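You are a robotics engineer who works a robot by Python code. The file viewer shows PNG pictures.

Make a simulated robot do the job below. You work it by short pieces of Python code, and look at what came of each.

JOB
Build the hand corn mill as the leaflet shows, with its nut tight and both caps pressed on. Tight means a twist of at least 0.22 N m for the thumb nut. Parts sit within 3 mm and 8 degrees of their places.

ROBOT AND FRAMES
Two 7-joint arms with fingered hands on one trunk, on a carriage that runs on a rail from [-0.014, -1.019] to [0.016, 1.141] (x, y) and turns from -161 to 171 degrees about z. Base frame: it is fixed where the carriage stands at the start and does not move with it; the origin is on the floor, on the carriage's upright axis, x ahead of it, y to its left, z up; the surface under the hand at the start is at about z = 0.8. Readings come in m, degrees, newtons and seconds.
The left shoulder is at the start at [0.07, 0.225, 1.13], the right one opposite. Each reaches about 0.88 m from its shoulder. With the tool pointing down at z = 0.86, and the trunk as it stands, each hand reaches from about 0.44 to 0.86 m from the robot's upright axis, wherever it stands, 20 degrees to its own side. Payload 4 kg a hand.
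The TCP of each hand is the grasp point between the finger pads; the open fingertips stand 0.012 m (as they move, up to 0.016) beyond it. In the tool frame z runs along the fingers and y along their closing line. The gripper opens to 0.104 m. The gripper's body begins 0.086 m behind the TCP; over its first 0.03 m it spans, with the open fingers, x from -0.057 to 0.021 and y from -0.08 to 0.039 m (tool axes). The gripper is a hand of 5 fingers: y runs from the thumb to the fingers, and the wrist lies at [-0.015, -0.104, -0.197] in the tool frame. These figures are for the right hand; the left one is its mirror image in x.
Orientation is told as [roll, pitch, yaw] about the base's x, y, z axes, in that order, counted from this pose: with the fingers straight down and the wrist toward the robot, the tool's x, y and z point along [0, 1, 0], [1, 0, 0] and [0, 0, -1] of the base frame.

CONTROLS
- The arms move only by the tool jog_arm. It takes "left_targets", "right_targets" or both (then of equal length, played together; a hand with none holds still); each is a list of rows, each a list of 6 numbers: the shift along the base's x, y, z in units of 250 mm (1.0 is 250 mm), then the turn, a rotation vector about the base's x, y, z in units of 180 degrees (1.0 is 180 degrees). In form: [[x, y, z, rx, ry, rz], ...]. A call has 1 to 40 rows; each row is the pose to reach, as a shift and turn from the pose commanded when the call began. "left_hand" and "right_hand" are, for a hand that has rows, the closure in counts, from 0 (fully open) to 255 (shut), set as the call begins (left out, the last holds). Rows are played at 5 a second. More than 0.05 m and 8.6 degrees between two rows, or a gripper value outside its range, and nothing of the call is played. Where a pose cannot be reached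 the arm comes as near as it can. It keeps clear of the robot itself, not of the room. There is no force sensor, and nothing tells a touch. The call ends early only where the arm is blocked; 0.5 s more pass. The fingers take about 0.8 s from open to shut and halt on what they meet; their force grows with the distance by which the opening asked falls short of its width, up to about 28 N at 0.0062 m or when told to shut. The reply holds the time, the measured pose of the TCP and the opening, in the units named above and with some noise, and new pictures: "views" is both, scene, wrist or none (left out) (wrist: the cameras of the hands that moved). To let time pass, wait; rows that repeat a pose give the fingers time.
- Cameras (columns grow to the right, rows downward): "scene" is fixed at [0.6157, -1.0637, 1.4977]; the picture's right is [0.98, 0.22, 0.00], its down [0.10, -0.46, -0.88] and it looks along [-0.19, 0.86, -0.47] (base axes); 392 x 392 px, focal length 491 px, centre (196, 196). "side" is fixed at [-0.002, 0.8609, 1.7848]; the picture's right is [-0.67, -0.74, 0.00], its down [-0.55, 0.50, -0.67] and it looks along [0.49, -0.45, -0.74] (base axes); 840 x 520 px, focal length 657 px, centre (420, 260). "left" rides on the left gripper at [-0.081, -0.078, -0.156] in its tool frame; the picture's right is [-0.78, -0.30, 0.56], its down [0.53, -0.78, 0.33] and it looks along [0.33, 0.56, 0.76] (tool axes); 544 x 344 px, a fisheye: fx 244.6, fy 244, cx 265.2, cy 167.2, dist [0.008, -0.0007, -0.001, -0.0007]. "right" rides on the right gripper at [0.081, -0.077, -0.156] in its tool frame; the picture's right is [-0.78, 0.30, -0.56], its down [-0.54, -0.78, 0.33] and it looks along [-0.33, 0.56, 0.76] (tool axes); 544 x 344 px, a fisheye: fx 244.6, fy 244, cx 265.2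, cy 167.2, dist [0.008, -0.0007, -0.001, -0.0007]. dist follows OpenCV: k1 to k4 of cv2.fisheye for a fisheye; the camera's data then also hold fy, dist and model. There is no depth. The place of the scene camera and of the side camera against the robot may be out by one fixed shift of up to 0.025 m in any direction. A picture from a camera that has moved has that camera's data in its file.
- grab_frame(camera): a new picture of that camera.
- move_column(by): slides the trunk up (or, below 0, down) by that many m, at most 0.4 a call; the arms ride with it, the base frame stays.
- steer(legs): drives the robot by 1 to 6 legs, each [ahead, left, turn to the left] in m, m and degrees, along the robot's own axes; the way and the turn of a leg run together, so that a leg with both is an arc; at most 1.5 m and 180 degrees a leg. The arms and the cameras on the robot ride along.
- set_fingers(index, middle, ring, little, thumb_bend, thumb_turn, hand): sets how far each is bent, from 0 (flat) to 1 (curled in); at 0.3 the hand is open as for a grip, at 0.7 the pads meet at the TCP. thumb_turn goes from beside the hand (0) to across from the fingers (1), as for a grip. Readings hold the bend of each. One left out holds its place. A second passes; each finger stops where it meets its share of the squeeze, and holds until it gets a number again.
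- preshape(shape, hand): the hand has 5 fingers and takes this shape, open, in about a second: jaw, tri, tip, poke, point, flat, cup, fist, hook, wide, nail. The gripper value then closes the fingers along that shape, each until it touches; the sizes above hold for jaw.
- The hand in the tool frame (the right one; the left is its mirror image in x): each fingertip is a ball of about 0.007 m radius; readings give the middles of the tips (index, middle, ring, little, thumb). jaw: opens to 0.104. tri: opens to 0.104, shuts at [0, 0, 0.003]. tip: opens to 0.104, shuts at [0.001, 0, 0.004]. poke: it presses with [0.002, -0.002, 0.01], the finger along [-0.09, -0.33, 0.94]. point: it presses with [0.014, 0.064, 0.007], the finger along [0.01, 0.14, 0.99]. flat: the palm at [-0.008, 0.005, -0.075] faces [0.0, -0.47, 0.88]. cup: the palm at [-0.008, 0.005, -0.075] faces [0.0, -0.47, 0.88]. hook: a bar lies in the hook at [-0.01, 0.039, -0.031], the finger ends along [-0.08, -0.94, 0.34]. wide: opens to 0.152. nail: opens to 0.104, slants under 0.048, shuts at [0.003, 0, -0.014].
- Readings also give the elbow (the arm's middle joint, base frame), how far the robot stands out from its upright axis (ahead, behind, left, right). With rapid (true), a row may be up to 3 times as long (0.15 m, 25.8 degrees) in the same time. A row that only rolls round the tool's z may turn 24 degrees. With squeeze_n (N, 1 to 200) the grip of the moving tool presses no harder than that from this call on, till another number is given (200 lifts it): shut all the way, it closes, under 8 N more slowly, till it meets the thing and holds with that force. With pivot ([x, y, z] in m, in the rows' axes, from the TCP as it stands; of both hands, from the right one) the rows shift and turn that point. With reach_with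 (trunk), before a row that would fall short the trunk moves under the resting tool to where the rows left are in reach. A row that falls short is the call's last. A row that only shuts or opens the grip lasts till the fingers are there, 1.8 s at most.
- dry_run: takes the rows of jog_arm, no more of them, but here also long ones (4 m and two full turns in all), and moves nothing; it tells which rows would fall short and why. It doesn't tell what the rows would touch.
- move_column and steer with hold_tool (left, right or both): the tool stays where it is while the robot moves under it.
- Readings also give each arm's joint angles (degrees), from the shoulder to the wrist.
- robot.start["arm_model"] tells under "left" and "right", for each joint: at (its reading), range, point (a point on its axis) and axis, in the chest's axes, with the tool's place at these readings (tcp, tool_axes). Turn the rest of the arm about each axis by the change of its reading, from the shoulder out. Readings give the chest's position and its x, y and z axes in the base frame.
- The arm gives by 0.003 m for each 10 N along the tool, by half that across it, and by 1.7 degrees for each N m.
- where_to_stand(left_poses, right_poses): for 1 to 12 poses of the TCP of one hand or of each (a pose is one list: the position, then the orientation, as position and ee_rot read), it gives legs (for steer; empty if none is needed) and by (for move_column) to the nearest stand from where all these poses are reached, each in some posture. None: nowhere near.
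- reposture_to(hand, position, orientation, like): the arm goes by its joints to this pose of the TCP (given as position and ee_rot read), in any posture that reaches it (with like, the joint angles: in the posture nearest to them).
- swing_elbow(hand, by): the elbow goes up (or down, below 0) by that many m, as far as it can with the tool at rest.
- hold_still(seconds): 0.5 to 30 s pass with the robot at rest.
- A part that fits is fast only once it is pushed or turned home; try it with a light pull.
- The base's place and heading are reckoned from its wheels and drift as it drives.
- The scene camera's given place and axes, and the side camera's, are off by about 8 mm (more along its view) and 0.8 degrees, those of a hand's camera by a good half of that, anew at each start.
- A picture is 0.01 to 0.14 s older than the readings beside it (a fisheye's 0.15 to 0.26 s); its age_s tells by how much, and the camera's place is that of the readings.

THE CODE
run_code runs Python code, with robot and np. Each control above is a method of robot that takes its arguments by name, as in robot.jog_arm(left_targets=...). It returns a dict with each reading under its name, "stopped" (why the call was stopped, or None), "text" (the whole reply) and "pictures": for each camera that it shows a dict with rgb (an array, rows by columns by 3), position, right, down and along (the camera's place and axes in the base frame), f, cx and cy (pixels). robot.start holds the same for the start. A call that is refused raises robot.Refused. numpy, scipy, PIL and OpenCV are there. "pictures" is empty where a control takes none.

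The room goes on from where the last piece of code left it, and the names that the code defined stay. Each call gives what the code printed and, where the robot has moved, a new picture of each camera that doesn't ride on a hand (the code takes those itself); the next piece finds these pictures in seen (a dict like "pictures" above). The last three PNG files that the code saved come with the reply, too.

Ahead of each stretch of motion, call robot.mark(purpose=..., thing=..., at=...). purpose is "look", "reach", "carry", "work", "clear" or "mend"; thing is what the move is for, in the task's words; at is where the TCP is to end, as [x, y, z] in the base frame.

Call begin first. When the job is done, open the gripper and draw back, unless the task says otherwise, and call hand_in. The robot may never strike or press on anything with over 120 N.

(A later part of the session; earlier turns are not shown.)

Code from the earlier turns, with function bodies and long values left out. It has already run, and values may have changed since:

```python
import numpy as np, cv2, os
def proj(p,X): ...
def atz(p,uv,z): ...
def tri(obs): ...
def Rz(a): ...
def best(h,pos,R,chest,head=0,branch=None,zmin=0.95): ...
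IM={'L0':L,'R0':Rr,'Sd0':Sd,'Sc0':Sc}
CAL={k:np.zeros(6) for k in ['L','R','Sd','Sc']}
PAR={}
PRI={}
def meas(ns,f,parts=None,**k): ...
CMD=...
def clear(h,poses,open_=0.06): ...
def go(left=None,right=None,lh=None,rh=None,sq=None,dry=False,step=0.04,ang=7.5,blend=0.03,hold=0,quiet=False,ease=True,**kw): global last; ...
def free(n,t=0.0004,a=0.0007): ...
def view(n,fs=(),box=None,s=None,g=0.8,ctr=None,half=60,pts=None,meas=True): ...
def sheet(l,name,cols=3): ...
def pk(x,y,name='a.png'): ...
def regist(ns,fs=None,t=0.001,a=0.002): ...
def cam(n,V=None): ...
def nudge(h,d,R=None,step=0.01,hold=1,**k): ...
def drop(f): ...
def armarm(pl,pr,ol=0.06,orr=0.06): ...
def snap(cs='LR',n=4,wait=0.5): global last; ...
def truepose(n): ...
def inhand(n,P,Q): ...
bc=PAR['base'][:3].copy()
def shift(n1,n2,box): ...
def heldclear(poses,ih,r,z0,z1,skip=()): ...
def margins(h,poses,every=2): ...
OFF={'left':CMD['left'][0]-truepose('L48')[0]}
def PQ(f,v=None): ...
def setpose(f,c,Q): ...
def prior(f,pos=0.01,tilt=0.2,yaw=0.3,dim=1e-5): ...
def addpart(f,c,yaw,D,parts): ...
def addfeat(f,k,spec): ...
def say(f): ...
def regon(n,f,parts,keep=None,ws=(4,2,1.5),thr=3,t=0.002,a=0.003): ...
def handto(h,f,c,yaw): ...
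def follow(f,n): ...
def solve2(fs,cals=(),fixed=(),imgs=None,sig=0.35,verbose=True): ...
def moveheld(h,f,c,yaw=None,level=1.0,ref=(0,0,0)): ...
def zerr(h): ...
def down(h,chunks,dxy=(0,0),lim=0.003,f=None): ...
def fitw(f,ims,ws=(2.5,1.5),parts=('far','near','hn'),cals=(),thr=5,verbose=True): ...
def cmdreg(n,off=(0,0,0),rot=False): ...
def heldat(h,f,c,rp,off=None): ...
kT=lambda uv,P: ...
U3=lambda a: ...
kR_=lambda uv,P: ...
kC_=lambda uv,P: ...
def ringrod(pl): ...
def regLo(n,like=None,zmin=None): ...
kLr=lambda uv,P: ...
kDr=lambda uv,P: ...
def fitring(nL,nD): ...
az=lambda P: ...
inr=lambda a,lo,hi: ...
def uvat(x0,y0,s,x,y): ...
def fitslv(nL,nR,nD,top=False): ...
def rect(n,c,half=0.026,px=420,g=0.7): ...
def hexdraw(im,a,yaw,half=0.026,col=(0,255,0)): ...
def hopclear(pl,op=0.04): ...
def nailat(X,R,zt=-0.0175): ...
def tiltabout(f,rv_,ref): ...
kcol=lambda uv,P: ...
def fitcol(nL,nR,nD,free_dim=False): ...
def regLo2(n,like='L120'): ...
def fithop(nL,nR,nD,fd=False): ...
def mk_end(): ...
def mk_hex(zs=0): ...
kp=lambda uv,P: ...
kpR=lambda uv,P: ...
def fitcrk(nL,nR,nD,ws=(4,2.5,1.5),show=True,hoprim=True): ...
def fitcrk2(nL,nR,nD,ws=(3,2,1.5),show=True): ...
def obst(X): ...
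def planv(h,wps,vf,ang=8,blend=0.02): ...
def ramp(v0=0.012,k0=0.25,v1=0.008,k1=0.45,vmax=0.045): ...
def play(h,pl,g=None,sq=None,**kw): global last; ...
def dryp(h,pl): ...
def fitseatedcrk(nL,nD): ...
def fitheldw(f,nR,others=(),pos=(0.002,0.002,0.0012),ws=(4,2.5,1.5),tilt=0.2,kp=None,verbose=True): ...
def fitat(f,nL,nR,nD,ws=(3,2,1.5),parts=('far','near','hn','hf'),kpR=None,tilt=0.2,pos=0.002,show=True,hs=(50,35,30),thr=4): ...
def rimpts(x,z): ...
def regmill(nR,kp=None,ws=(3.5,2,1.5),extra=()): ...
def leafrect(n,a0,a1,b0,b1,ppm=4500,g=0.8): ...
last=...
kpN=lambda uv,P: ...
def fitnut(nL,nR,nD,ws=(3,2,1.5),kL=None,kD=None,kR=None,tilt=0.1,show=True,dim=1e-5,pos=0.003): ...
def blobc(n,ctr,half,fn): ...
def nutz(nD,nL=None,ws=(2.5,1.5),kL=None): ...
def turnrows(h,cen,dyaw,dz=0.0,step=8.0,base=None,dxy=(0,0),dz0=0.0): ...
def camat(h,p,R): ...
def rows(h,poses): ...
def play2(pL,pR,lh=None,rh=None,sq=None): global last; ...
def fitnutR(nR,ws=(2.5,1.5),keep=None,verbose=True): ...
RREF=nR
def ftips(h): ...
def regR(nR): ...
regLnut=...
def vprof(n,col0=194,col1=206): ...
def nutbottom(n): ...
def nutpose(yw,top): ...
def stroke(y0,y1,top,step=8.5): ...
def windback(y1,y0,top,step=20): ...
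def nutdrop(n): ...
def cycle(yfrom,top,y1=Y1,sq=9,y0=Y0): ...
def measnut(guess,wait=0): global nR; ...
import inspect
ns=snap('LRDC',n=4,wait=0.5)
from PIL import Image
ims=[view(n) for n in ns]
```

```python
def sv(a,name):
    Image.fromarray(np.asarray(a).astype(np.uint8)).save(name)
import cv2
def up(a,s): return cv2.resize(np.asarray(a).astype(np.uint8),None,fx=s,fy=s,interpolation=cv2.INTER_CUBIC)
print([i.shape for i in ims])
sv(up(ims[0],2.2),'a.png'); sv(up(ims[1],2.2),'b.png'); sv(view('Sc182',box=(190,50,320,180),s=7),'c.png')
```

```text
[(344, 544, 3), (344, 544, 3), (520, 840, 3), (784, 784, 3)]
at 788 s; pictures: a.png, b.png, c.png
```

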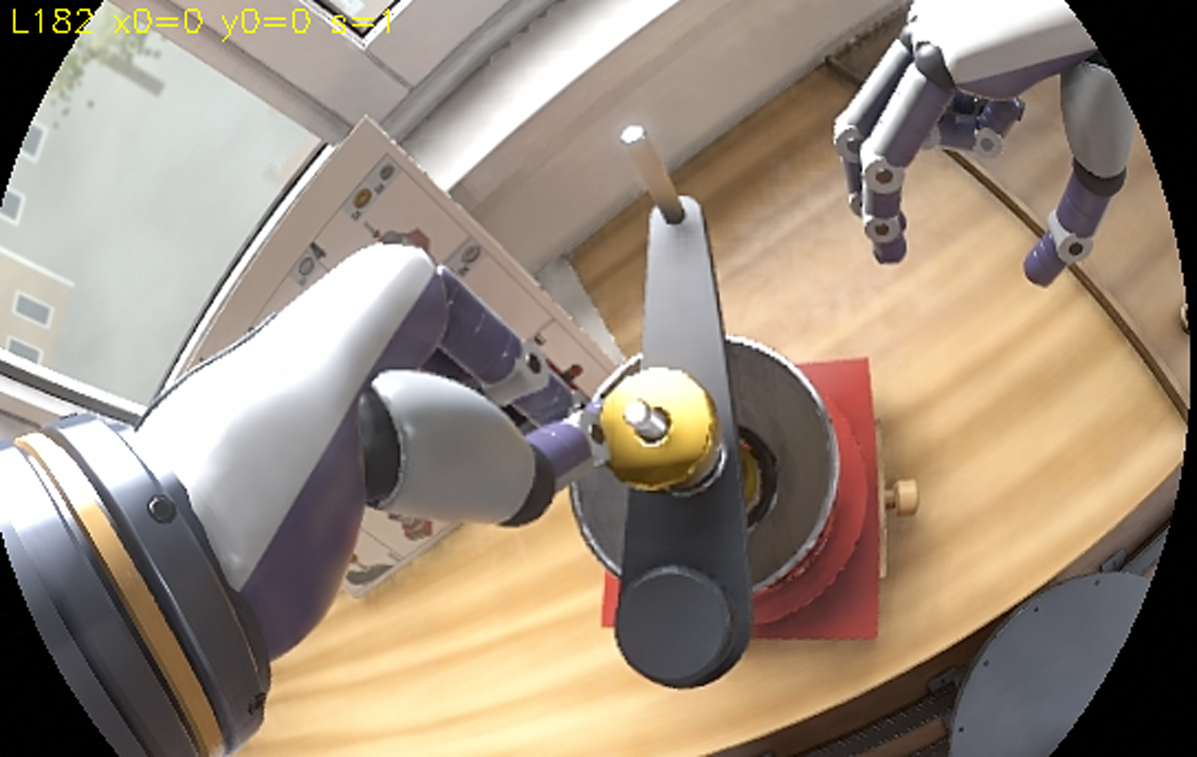

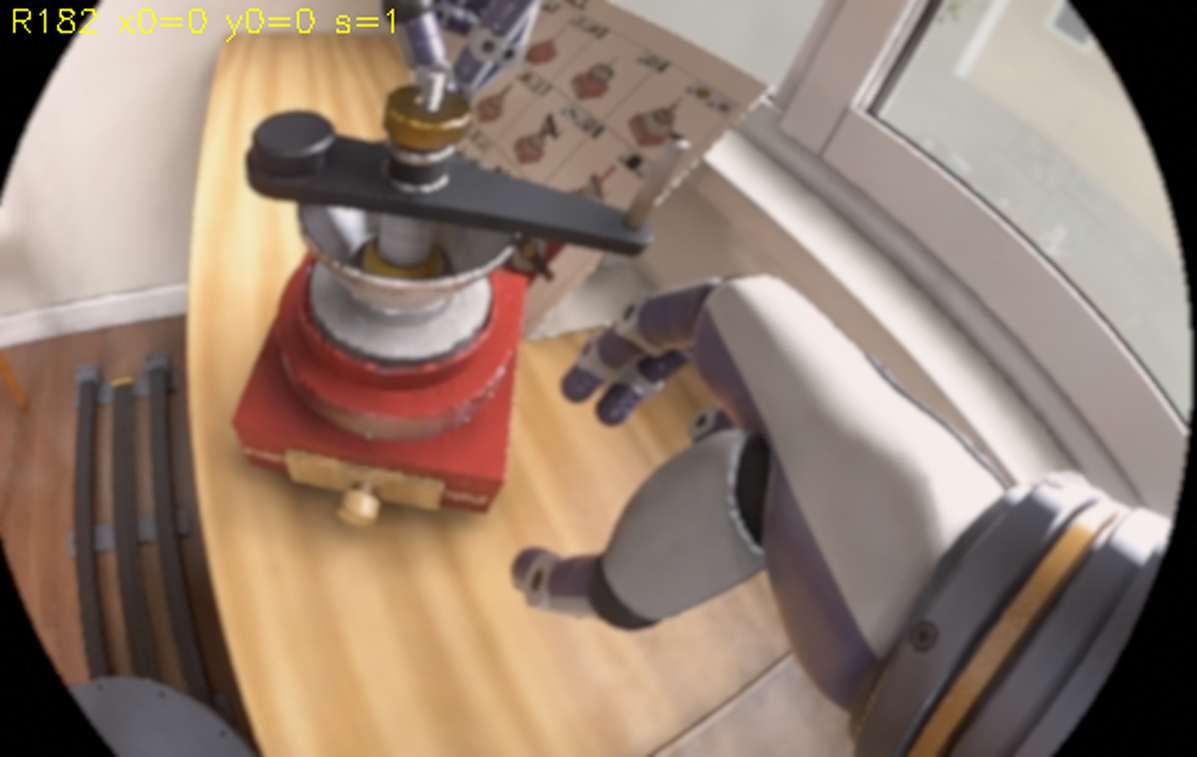

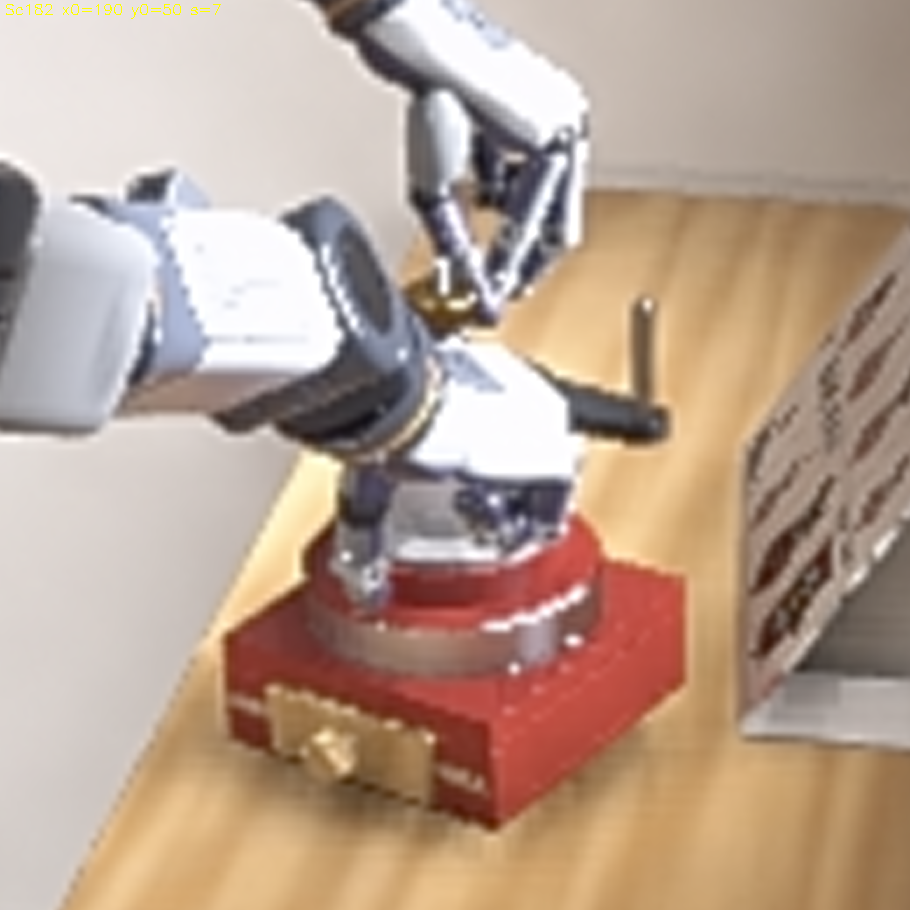

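```python
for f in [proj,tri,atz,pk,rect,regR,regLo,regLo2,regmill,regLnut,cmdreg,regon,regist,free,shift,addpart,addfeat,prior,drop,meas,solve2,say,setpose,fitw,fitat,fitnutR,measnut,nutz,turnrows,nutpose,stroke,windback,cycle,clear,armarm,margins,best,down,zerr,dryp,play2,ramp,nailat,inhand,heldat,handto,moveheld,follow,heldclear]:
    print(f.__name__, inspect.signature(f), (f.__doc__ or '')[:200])
print(type(PQ), list(PQ.keys()) if isinstance(PQ,dict) else PQ)
print(ftips('left'))
```

```text
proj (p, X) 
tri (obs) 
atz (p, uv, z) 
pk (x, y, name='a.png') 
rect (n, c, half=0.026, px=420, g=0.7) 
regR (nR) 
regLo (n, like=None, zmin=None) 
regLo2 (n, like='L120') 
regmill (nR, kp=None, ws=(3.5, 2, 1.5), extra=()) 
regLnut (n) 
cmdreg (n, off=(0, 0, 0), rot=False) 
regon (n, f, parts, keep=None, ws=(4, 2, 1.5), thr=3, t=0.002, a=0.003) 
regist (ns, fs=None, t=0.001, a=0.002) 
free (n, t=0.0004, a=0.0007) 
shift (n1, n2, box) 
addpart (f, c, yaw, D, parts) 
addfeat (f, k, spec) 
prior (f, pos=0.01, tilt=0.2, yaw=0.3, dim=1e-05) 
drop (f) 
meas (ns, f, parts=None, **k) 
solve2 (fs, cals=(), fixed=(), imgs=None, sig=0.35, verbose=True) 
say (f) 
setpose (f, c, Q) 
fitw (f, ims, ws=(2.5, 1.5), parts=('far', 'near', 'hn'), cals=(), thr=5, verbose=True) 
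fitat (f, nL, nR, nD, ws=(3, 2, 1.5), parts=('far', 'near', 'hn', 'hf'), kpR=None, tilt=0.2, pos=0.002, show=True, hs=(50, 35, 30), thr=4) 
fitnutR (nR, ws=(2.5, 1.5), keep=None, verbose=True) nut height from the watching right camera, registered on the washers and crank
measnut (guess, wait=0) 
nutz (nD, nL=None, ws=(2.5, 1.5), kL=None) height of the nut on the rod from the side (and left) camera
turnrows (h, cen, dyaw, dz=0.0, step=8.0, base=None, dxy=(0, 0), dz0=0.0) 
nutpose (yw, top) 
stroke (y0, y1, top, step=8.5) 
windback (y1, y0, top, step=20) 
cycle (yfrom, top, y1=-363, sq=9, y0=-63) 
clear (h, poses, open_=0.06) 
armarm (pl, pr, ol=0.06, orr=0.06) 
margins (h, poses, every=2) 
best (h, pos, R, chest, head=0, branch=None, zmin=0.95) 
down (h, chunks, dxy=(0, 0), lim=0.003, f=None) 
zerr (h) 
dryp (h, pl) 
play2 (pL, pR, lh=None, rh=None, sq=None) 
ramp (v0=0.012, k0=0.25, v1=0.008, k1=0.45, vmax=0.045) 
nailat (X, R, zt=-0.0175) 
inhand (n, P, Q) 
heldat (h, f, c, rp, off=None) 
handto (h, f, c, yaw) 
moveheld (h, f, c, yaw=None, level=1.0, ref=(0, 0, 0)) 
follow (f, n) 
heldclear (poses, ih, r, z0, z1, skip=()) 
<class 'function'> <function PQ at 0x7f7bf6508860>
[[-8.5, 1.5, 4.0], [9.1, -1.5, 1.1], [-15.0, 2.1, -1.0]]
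at 788 s; pictures: none, as the robot has not moved
```

```python
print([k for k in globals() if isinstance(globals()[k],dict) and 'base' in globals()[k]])
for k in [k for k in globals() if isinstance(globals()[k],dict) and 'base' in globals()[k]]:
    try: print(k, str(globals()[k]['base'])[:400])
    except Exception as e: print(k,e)
def un(x,y,s=2.2): return ((x+0.5)/s-0.5,(y+0.5)/s-0.5)
cL,cR,cS=cam('L182'),cam('R182'),cam('Sc182')
print(type(cL), cL.keys() if isinstance(cL,dict) else '')
for nm,a,b in [('tip',un(637,410),un(432,78)),('pin',un(632,132),un(681,143)),('c1',un(867,358),un(503,483)),('c2',un(877,637),un(234,423))]:
    print(nm,tri([(cL,a),(cR,b)]))
```

```text
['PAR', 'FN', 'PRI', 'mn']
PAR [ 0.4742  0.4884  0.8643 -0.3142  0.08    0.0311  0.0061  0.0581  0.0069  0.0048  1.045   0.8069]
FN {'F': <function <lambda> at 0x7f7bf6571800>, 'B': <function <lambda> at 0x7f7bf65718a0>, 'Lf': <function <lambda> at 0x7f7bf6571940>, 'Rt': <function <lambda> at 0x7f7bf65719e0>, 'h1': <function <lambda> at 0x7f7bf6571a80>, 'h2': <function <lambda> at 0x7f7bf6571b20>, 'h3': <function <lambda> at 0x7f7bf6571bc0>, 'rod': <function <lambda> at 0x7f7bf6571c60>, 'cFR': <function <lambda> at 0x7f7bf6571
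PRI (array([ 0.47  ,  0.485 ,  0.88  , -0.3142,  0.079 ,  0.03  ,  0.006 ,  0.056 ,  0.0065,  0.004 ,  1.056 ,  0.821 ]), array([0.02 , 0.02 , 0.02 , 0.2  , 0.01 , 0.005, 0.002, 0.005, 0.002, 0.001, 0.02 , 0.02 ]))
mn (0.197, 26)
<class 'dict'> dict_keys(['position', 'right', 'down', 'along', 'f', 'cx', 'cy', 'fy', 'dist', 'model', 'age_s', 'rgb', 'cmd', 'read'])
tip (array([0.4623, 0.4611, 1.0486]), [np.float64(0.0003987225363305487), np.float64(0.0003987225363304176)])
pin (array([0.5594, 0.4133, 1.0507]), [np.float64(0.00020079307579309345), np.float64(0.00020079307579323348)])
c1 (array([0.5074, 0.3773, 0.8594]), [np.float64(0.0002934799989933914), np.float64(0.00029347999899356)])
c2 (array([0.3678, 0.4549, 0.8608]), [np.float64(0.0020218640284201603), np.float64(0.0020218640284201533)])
at 788 s; pictures: none, as the robot has not moved
```

```python
p0,R_=CMD['left']
dirn=np.array([0.50,0.866,0.0])
robot.mark(purpose='mend',thing='tipped corn mill: let it down onto the bench',at=list(p0+dirn*0.058))
ds=np.cumsum([0.003,0.004,0.004,0.004,0.004,0.003,0.003,0.003,0.003,0.0025,0.002,0.002,0.002,0.002,0.002,0.002,0.002,0.0025,0.004,0.004])
print(ds[-1])
pl=[(p0+dirn*d,R_) for d in ds]
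r=play('left',pl)
print(last['stopped'],last['left_position'],last['left_fingertips'],last['chest position'],CMD['left'][0])
ns=snap('LRDC',n=4,wait=0.5)
sv(up(view(ns[0]),2.2),'a.png'); sv(up(view(ns[1]),2.2),'b.png'); sv(view(ns[3],box=(190,50,320,180),s=7),'c.png')
```

```text
0.05800000000000001
t 792.1 left pos [0.5029, 0.538, 1.0189] err mm [-0.   0.1 -0.6] rot [-0.1, -0.2, -3.1] open 0.0001 q [115.7, 66.0, -121.9, 127.0, -121.7, 58.8, -111.8]
None [0.5029, 0.538, 1.0189] [[-0.0067, 0.001, 0.0032], [0.0091, -0.0015, 0.0011], [0.0254, -0.0038, -0.0651], [0.0373, -0.006, -0.0715], [-0.0153, 0.001, -0.001]] [0.0038, 0.2836, 1.2262] [0.5029 0.5379 1.0195]
L183 tcp from cam [0.5051 0.5365 1.0194] [-0.2  -0.16 -3.17] minus cmd mm [ 2.1 -1.4 -0.1]
R183 tcp from cam [0.4806 0.3202 0.9609] [ 20.21 -14.96  45.09] minus cmd mm [0.6 0.2 0.9]
at 793 s; pictures: scene, side, a.png, b.png, c.png
```

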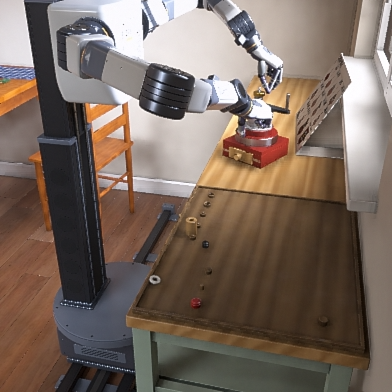

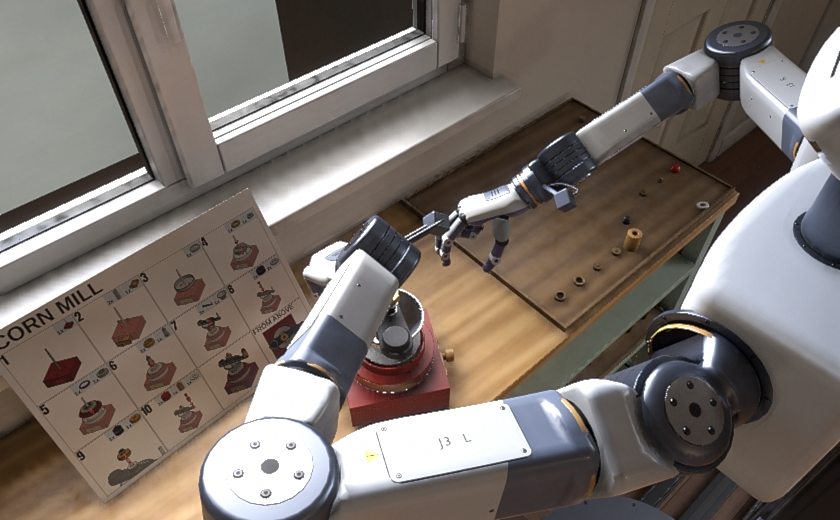

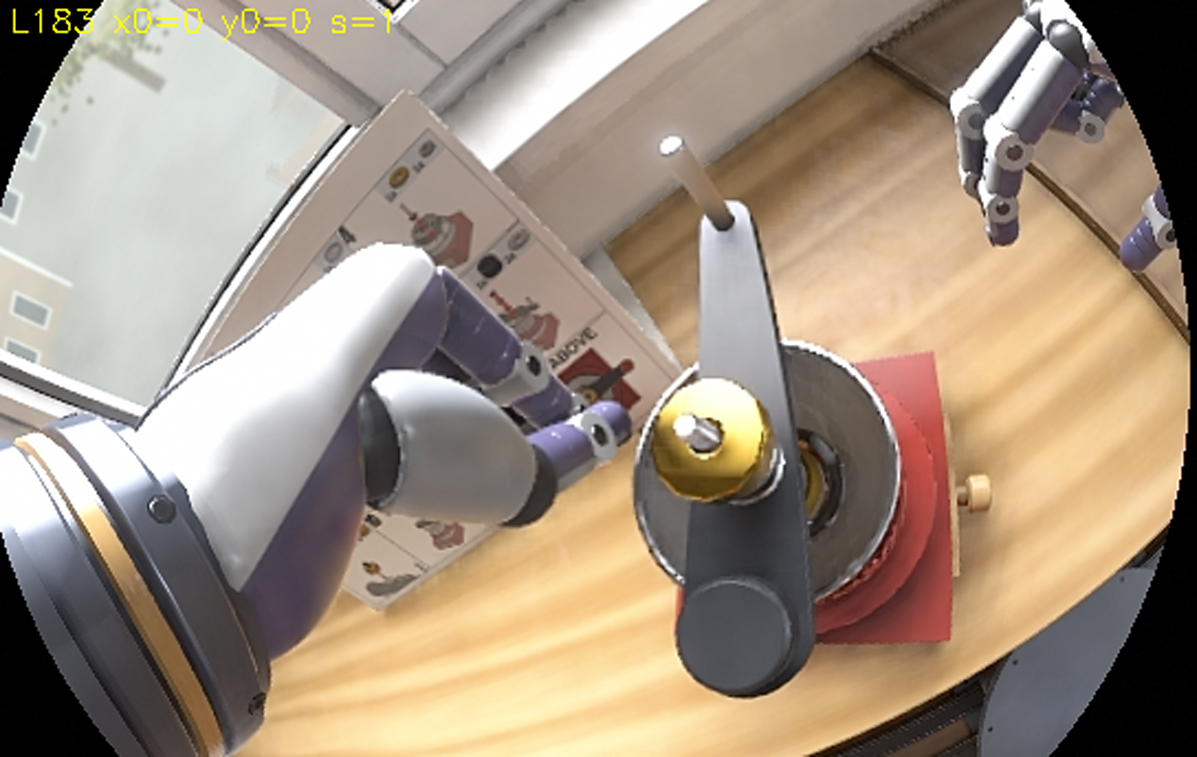

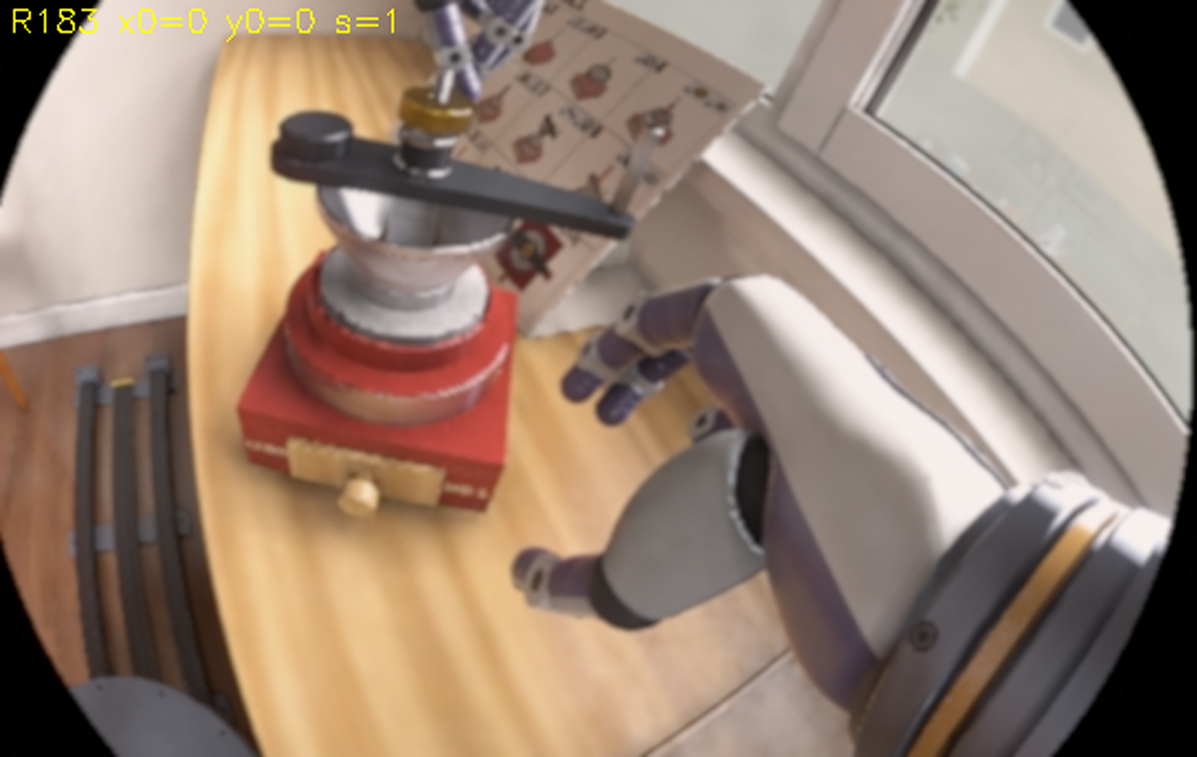

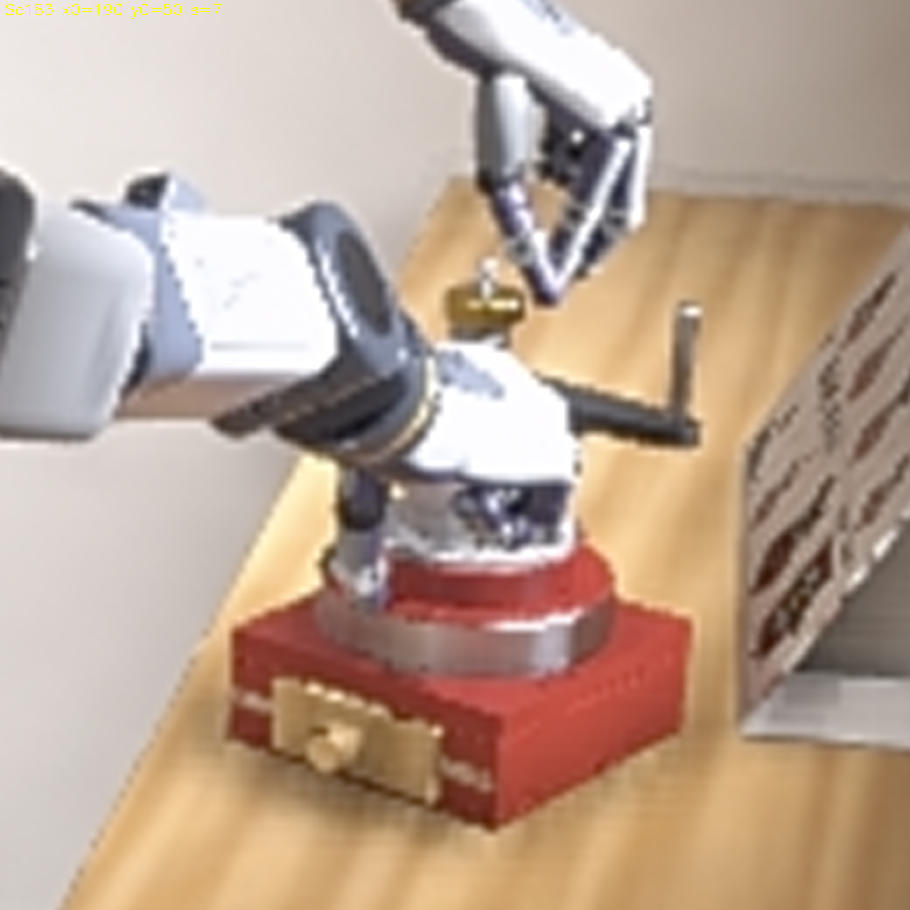

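```python
a=view('R183',box=(165,20,235,95),s=11)
b=view('R171',box=(165,20,235,95),s=11)
sv(np.hstack([a,b]),'a.png')
a=view('L183',box=(280,150,370,240),s=9)
sv(a,'b.png')
a=view('R183',box=(100,100,250,250),s=5)
b=view('R171',box=(100,100,250,250),s=5)
sv(np.hstack([a,b]),'c.png')
print({k:np.round(PAR[k],4).tolist() for k in PAR})
```

```text
{'base': [0.4742, 0.4884, 0.8643, -0.3142, 0.08, 0.0311, 0.0061, 0.0581, 0.0069, 0.0048, 1.045, 0.8069], 'p_crankhole': [0.5205, 0.0111, 0.8222], 'p_bed': [0.6929, -0.2091, 0.8451], 'p_spacer': [0.4371, 0.1579, 0.8243], 'p_pan': [0.6786, 0.3489, 0.8055], 'p_pan2': [0.7092, 0.3447, 0.8073], 'p_pan3': [0.6471, 0.3524, 0.8057], 'p_sleeve': [0.5048, -0.3333, 0.886], 'p_grip': [0.3823, -0.0482, 0.8512], 'p_leafTR': [0.7664, 0.5351, 1.0657], 'p_leafBR': [0.6182, 0.5285, 0.8051], 'runner': [0.4281, 0.297, 0.8282, 0.0501, 0.8034], 'hub': [0.4275, 0.301, 0.85, 0.027, 0.836], 'd1': [0.5037, 0.4787, 0.8863, 0.0055, 0.8643], 'd2': [0.4983, 0.058, 0.845, 0.0055, 0.811], '_t': [0.0], 'runner2': [0.4977, 0.2699, 0.8281, 0.0501, 0.8017], 'hub2': [0.4988, 0.2655, 0.8382, 0.0252, 0.829], 'spacer': [0.4376, 0.156, 0.8237, 0.0125, 0.8117], 'brassw': [0.3509, 0.1416, 0.8159, 0.0135, 0.8129], 'ringA': [0.3944, 0.1531, 0.8171, 0.011, 0.8121], 'ringB': [0.3929, 0.0977, 0.8173, 0.011, 0.8123], 'washB': [0.3508, 0.0371, 0.8169, 0.0135, 0.8139], 'washA': [0.5787, -0.0748, 0.815, 0.0135, 0.812], 'cweight': [0.5808, 0.0059, 0.8307, 0.019, 0.8187], 'grip': [0.3819, -0.0499, 0.8511, 0.0135, 0.8111], 'nut': [0.3881, -0.1929, 0.827, 0.018, 0.817], 'white': [0.3478, -0.2569, 0.8178, 0.012, 0.8148], 'bcap': [0.4295, -0.1008, 0.8222, 0.007, 0.8102], 'rcap': [0.4534, -0.3138, 0.8239, 0.009, 0.8119], 'collar': [0.5969, -0.3276, 0.8299, 0.014, 0.8119], 'p_brassw': [0.3513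, 0.1443, 0.8197], 'p_ringA': [0.3944, 0.1546, 0.8177], 'p_ringB': [0.3932, 0.0992, 0.818], 'p_washB': [0.3507, 0.0401, 0.82], 'p_washA': [0.5793, -0.0736, 0.8139], 'p_nut': [0.3894, -0.1929, 0.8269], 'p_d2': [0.4983, 0.058, 0.845], 'runner3': [0.5173, 0.2568, 0.8275, 0.0501, 0.8035], 'runH': [0.5178, 0.2582, 0.8598, 0.0286, -0.0322, 0.05, 0.0249], 'runner4': [0.4802, 0.6559, 0.8298, 0.0498, 0.8036], 'p_d1': [0.5299, 0.3632, 0.837], 'dH': [0.4449, 0.4995, 0.8661, 0.0112, -0.0696, 0.0055, 0.034], 'drawer': [0.448, 0.4041, 0.8463, -0.0033, 0.0195, -0.0166, 0.041, 0.1111, 0.032, 0.0475, 0.0048, 0.0031, 0.0041, 0.0073], 'pan': [0.4742, 0.4884, 0.8678, 0.0, 0.0, -3.3312, 0.071, 0.0218, 0.0029, 0.031, 0.0582, 0.005, 0.0061, 0.0029], 'bed': [0.4742, 0.4884, 0.8891, 0.0, 0.0, 2.8274, 0.0506, 0.0213, 0.0151, 0.0111, 0.0312, 0.0064], 'bw': [0.4742, 0.4884, 0.9032, 0.0, 0.0, 0.0, 0.0138, 0.0059, 0.0029], 'wB': [0.4736, 0.4881, 1.0113, 0.0, 0.0, 2.265, 0.0148, 0.0059, 0.0028], 'ww': [0.3482, -0.2569, 0.8183, 0.0726, 0.2572, -0.0, 0.0114, 0.005, 0.003], 'thr': [0.4742, 0.4884, 1.045, 0.0, 0.0, 0.0, 0.004], 'ring': [0.4744, 0.4884, 0.9097, 0.048, 0.0394, 1.5669, 0.0564, 0.003, 0.0177, 0.0708, 0.0025], 'run': [0.4742, 0.4889, 0.9161, -0.0107, -0.0028, 0.3839, 0.0499, 0.0255, 0.0277, 0.0121, 0.022, 0.01, 0.0062], 'slv': [0.4742, 0.4884, 0.9875, 0.0, 0.0, 1.2741, 0.008, 0.0105, 0.0128, 0.063, 0.018, 0.0746, 0.0053, 0.0163], 'col': [0.4736, 0.4885, 0.96, 0.0032, -0.057, 0.8754, 0.0141, 0.0201, 0.0172, 0.0188], 'hop': [0.474, 0.4889, 0.9729, 0.0025, 0.0009, 0.9621, 0.0529, 0.0554, 0.057, 0.0327, 0.0135, 0.0283, 0.045, 0.0316], 'crk': [0.474, 0.4885, 0.9885, -0.0057, 0.0042, -0.3551, 0.1064, 0.0597, 0.0239, 0.0118, 0.0094, 0.0193, 0.0124, 0.0052, 0.0516, 0.0083], 'wA': [0.4739, 0.4887, 0.9933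, 0.0182, 0.0169, 0.6991, 0.015, 0.0059, 0.0029], 'sp': [0.4739, 0.4894, 1.0073, 0.0378, 0.0202, 0.0001, 0.0127, 0.0059, 0.0138], 'nt': [0.4744, 0.4882, 1.0212, 0.0023, 0.0032, 2.6245, 0.0184, 0.0039, 0.0104]}
at 793 s; pictures: a.png, b.png, c.png
```

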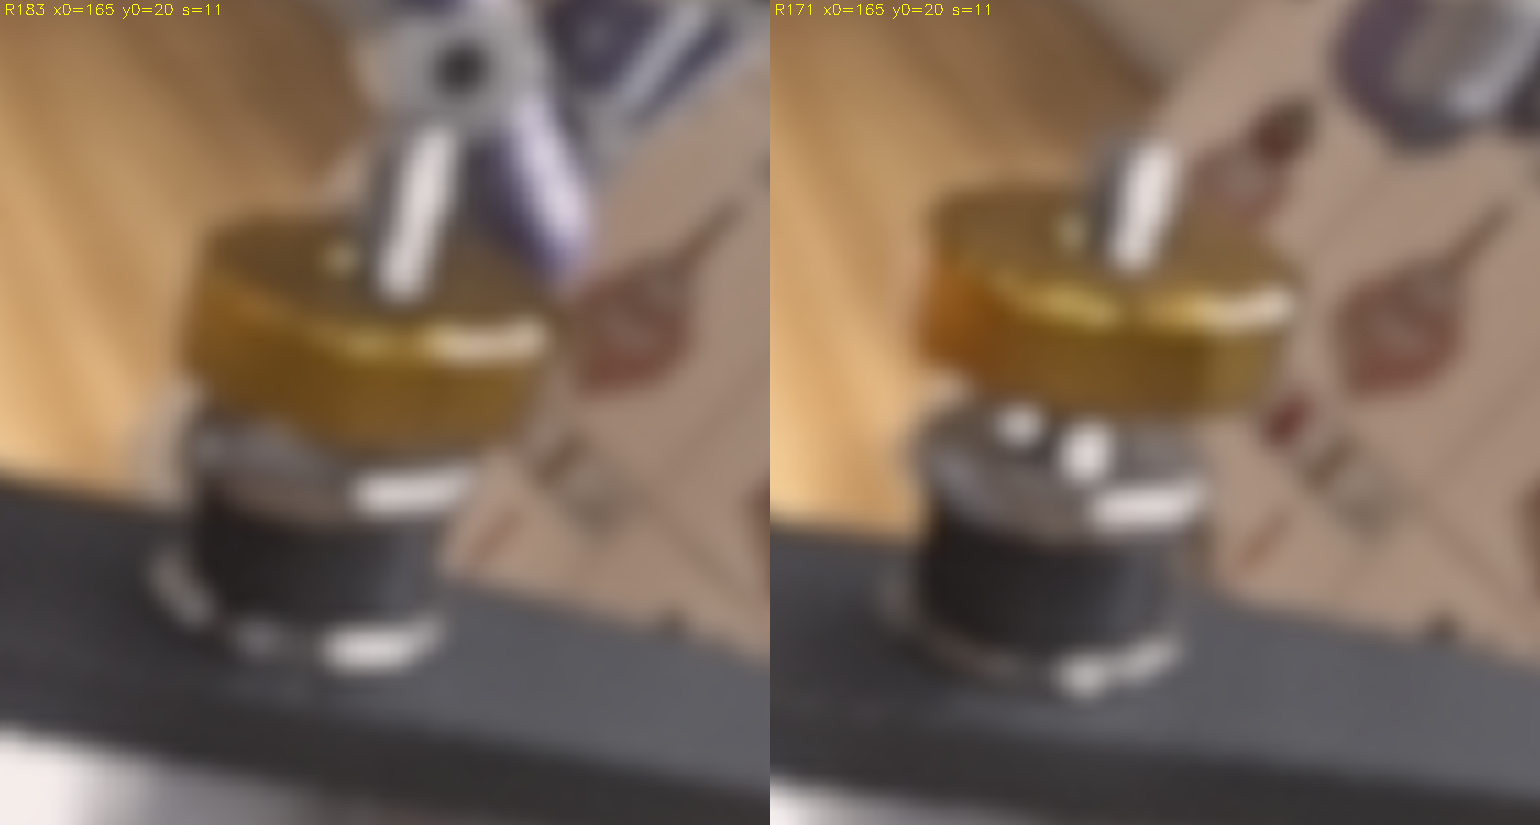

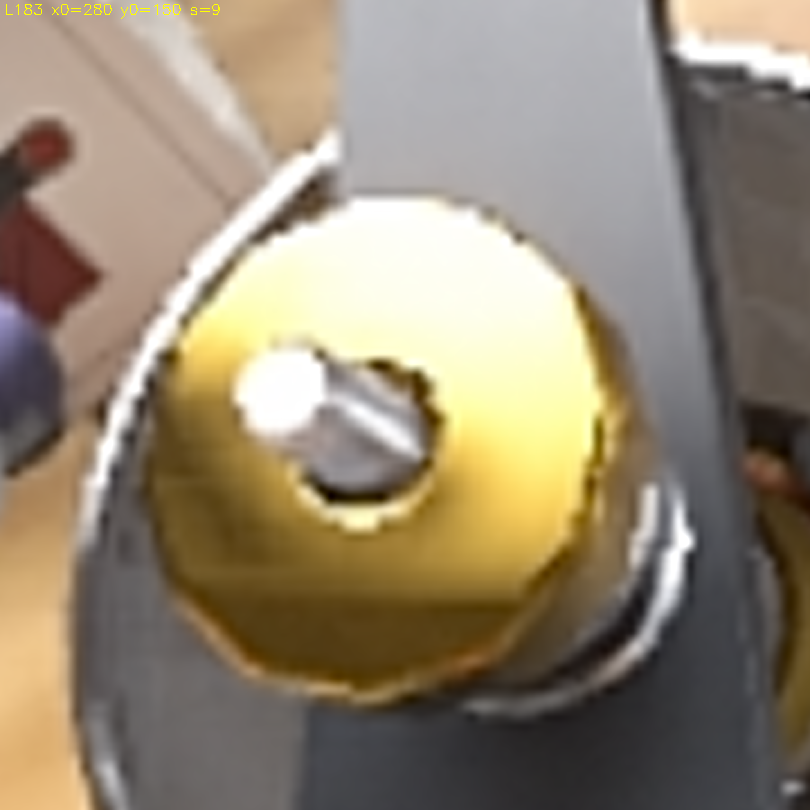

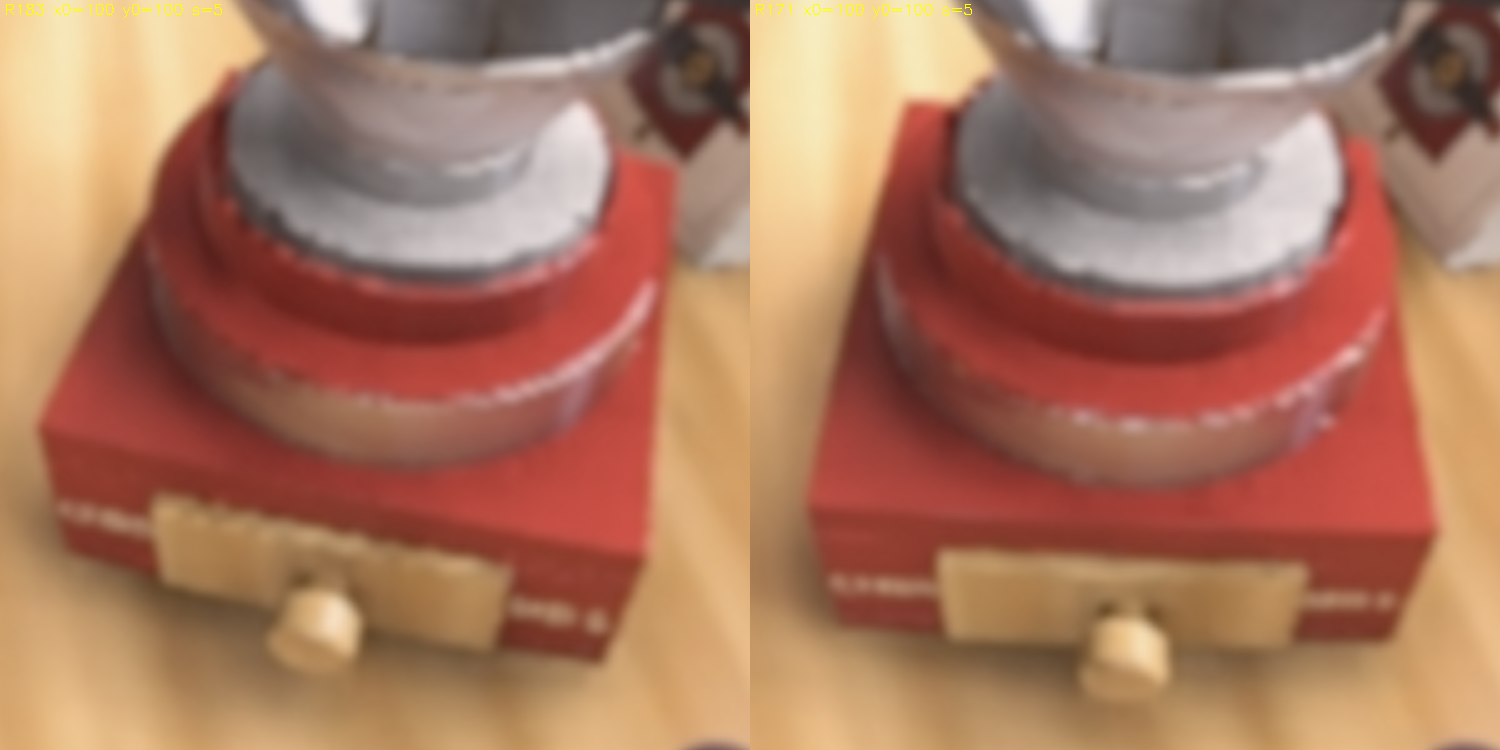

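```python
import copy
PAR0=copy.deepcopy(PAR); bc0=np.array(bc).copy(); print(bc, type(bc))
CAL['R183']=CAL[RREF].copy()+np.r_[np.array(IM[RREF]['position'])-IM['R183']['position'],0,0,0]
print('bg shift', shift(RREF,'R183',(255,10,330,50)), shift(RREF,'R183',(30,150,85,260)))
cmdreg('L183',OFF['left'])
cL,cR=cam('L183'),cam('R183')
tp=tri([(cL,un(686,424)),(cR,un(450,70))]); pn=tri([(cL,un(672,146)),(cR,un(659,130))]); c1=tri([(cL,un(933,353)),(cR,un(504,464))]); c2=tri([(cL,un(950,640)),(cR,un(238,407))])
print(tp,pn,c1,c2)
def moveall(cn,dyaw,src=PAR0,c0=bc0):
    for f in ['base','pan','bed','bw','wB','thr','ring','run','slv','col','hop','crk','wA','sp','nt','drawer']:
        v_=src[f].copy(); v_[:2]=cn[:2]+(Rz(dyaw)@np.r_[v_[:2]-c0[:2],0])[:2]
        if f=='base': v_[3]+=np.radians(dyaw)
        else: v_[5]+=np.radians(dyaw)
        PAR[f]=v_; drop(f)
e=c1[0]-c2[0]; yw=np.degrees(np.arctan2(e[1],e[0])); cn=(c1[0]+c2[0])/2+Rz(yw)@[0,0.08,0]; print(yw,cn)
moveall(cn,yw+18)
sheet([view('L183',['base','crk','hop'],box=(260,40,470,330),s=3),view('R183',['base','crk','hop','drawer'],box=(90,10,320,250),s=4)],'a.png',2)
sheet([view('Sd183',['base','crk','hop'],box=(330,260,470,430),s=5),view('Sc183',['base','crk','hop','drawer'],box=(210,70,310,180),s=8)],'b.png',2)
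```

```text
[0.4742 0.4884 0.8643] <class 'numpy.ndarray'>
bg shift (array([ 0.07, -0.22]), 0.894) (array([-0.06, -0.03]), 0.998)
(array([0.4797, 0.4926, 1.0418]), [np.float64(0.001660567430171539), np.float64(0.0016605674301710272)]) (array([0.5757, 0.4444, 1.0412]), [np.float64(0.0014061057493281357), np.float64(0.0014061057493283886)]) (array([0.5077, 0.3833, 0.8648]), [np.float64(0.0015264429848061728), np.float64(0.0015264429848067924)]) (array([0.3694, 0.461 , 0.8638]), [np.float64(0.0026665370354881177), np.float64(0.0026665370354885197)])
-29.35203064839757 [0.4778 0.4919 0.8643]
at 793 s; pictures: a.png, b.png
```

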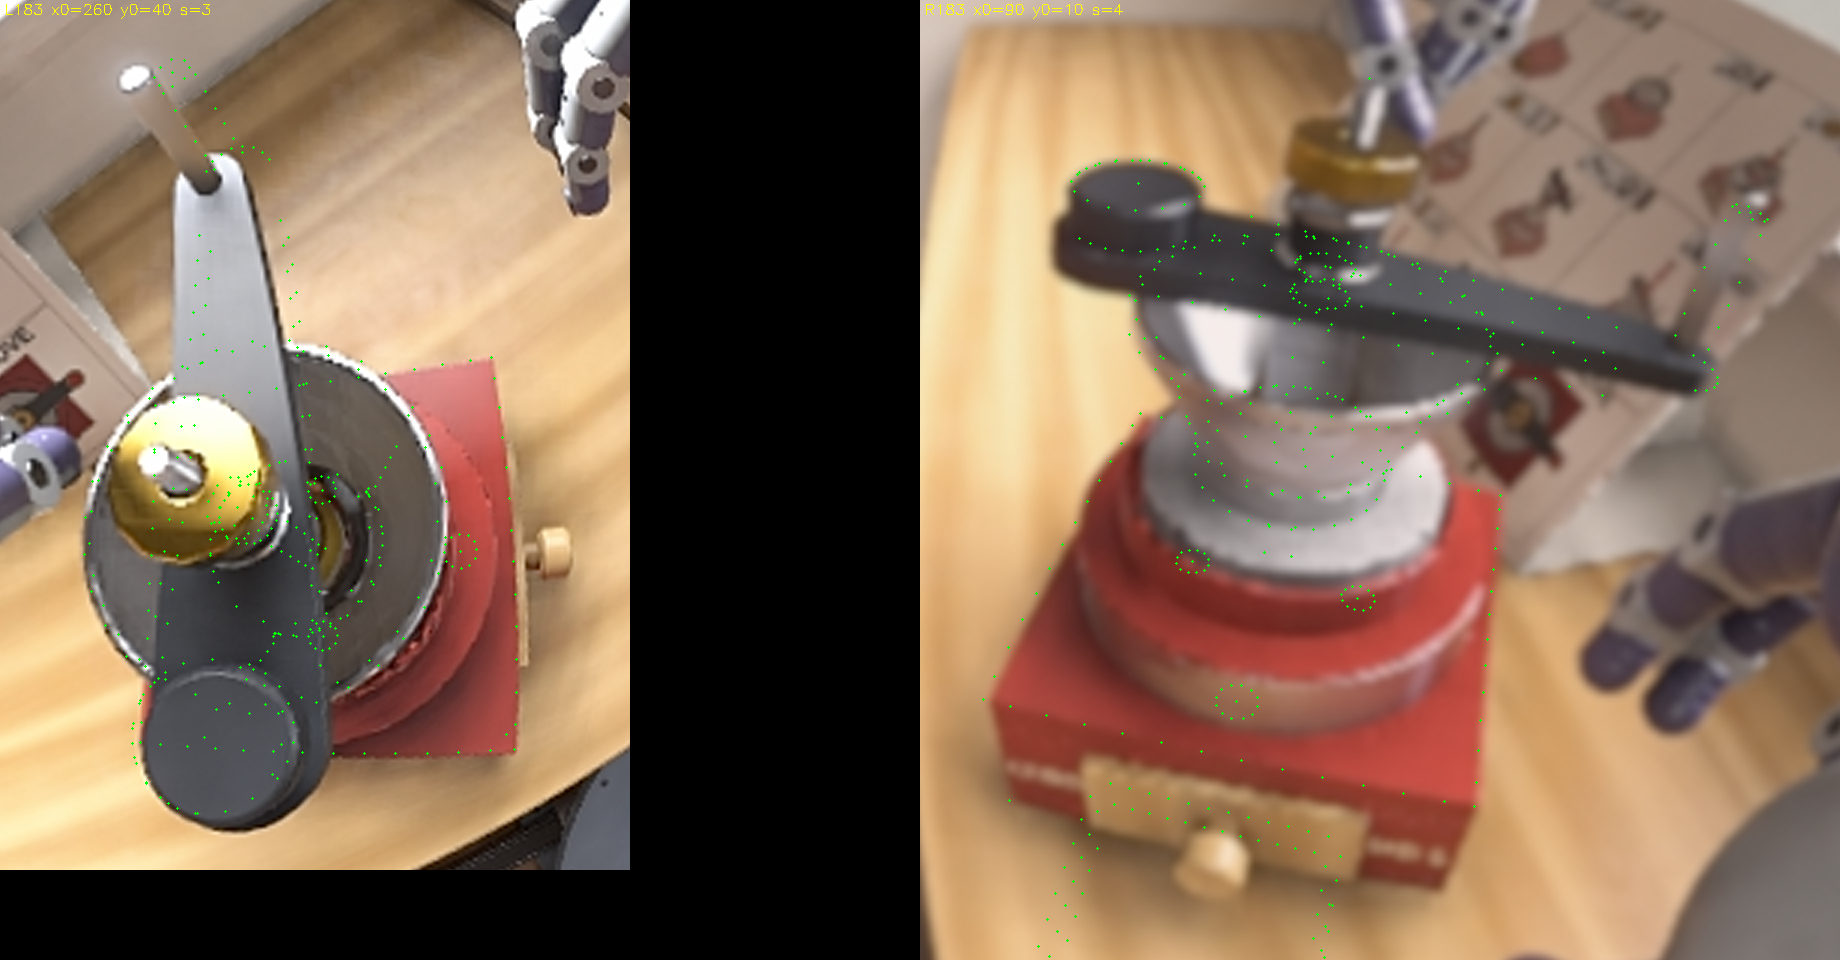

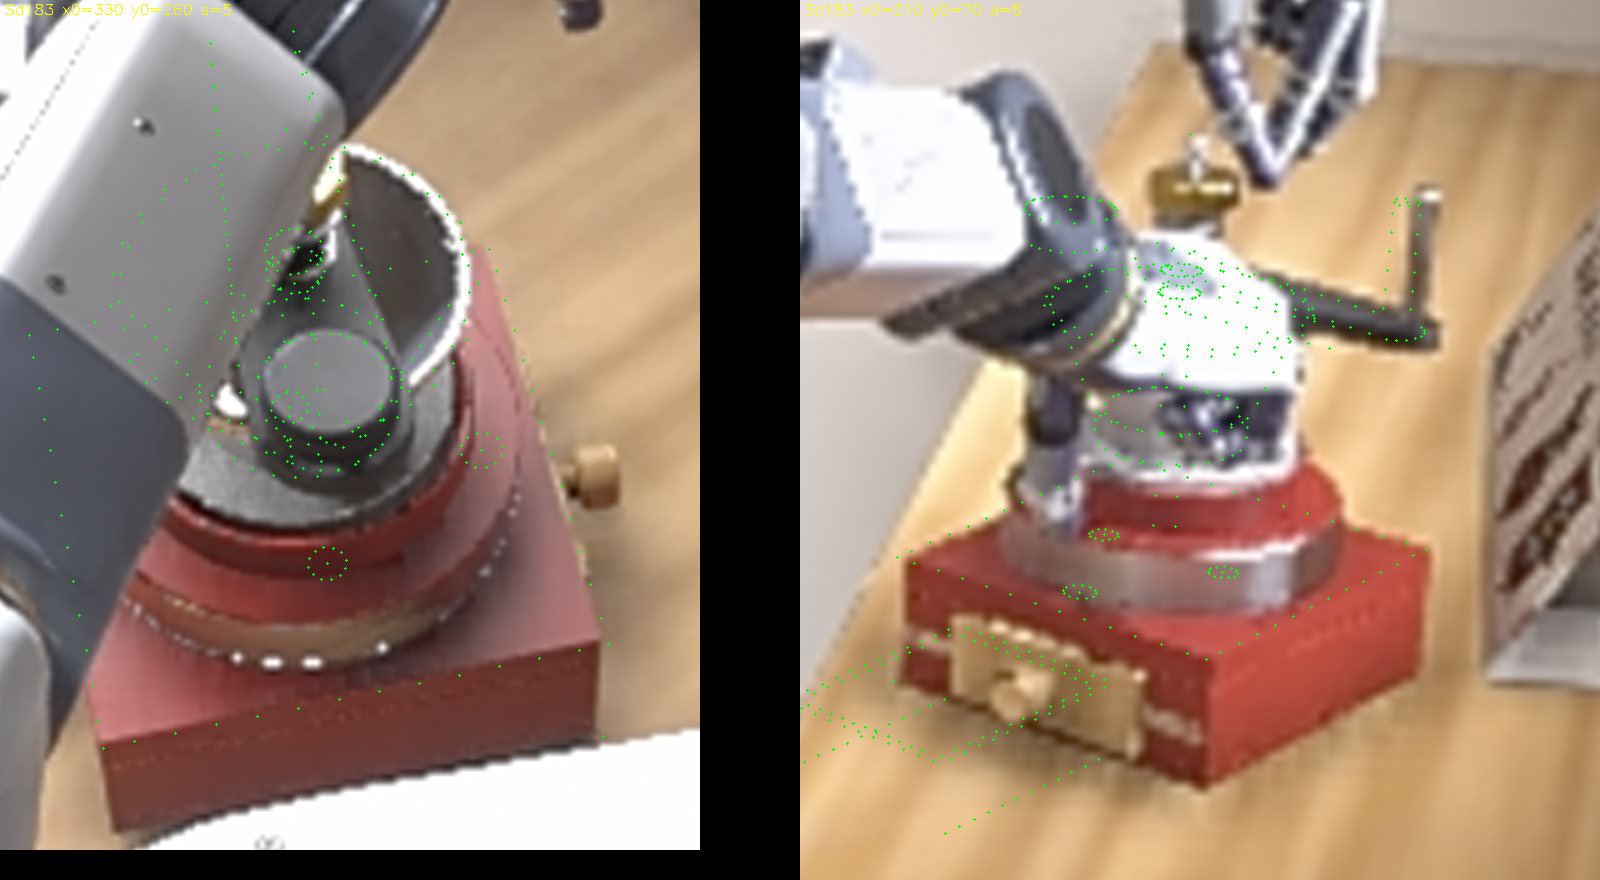

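```python
def fitbase(nL,nR,nD,nC,cals=()):
    PRI['base']=(PAR['base'].copy(),np.r_[0.005,0.005,1e-5,0.05,[1e-5]*8])
    def lb(P): return Rz(-np.degrees(PAR['base'][3]))@(P-PAR['base'][:3])
    for w in (3,2,1.5):
        drop('base')
        if nL: meas([nL],'base',['F','Rt','Lf','B'],w=w,thr=4,keep=lambda uv,P: lb(P)[1]<-0.04)
        if nR: meas([nR],'base',['F','Rt','Lf','B'],w=w,thr=2,keep=lambda uv,P: lb(P)[1]<-0.03 and abs(lb(P)[0])>0.045 or lb(P)[0]>0.079 and lb(P)[1]>0.03)
        if nD: meas([nD],'base',['F','Rt','Lf','B'],w=min(w,2),thr=3,keep=lambda uv,P: lb(P)[0]<-0.079 or (lb(P)[1]<-0.079 and abs(lb(P)[0])>0.045) or (lb(P)[1]>0.079 and lb(P)[0]<-0.05))
        if nC: meas([nC],'base',['F','Rt','Lf','B'],w=min(w,1.5),thr=3,keep=lambda uv,P: lb(P)[0]>0.079 or (lb(P)[1]<-0.079 and abs(lb(P)[0])>0.045))
        solve2(['base'],cals,verbose=(w==1.5))
    print(PAR['base'][:2],np.degrees(PAR['base'][3]))
fitbase('L183','R183','Sd183','Sc183',cals=['L183'])
bN=PAR['base'].copy(); moveall(bN[:3],np.degrees(bN[3])+18); bc=bN[:3].copy()
PAR['crk'][5]=np.radians(-26.5)
sheet([view('L183',['base','crk','hop'],box=(260,40,470,330),s=3),view('R183',['base','crk','hop'],box=(90,10,320,250),s=4)],'a.png',2)
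sheet([view('Sd183',['base','crk','hop'],box=(330,260,470,430),s=5),view('Sc183',['base','crk','hop'],box=(210,70,310,180),s=8)],'b.png',2)
```

```text
calL183 [ 1.2  0.4 -0.8  0.3 -0.8 -1.1] +- [0.9 0.9 0.8 2.7 2.7 2.4]
base [ 479.6  491.9  864.3 -508.1   80.    31.1] +- [0.2 0.2 0.  2.1 0.  0. ]
{('L183', 'base'): (18, 0.12), ('R183', 'base'): (16, 0.39), ('Sd183', 'base'): (16, 0.38), ('Sc183', 'base'): (10, 0.31)}
[0.4796 0.4919] -29.111384290295717
at 793 s; pictures: a.png, b.png
```

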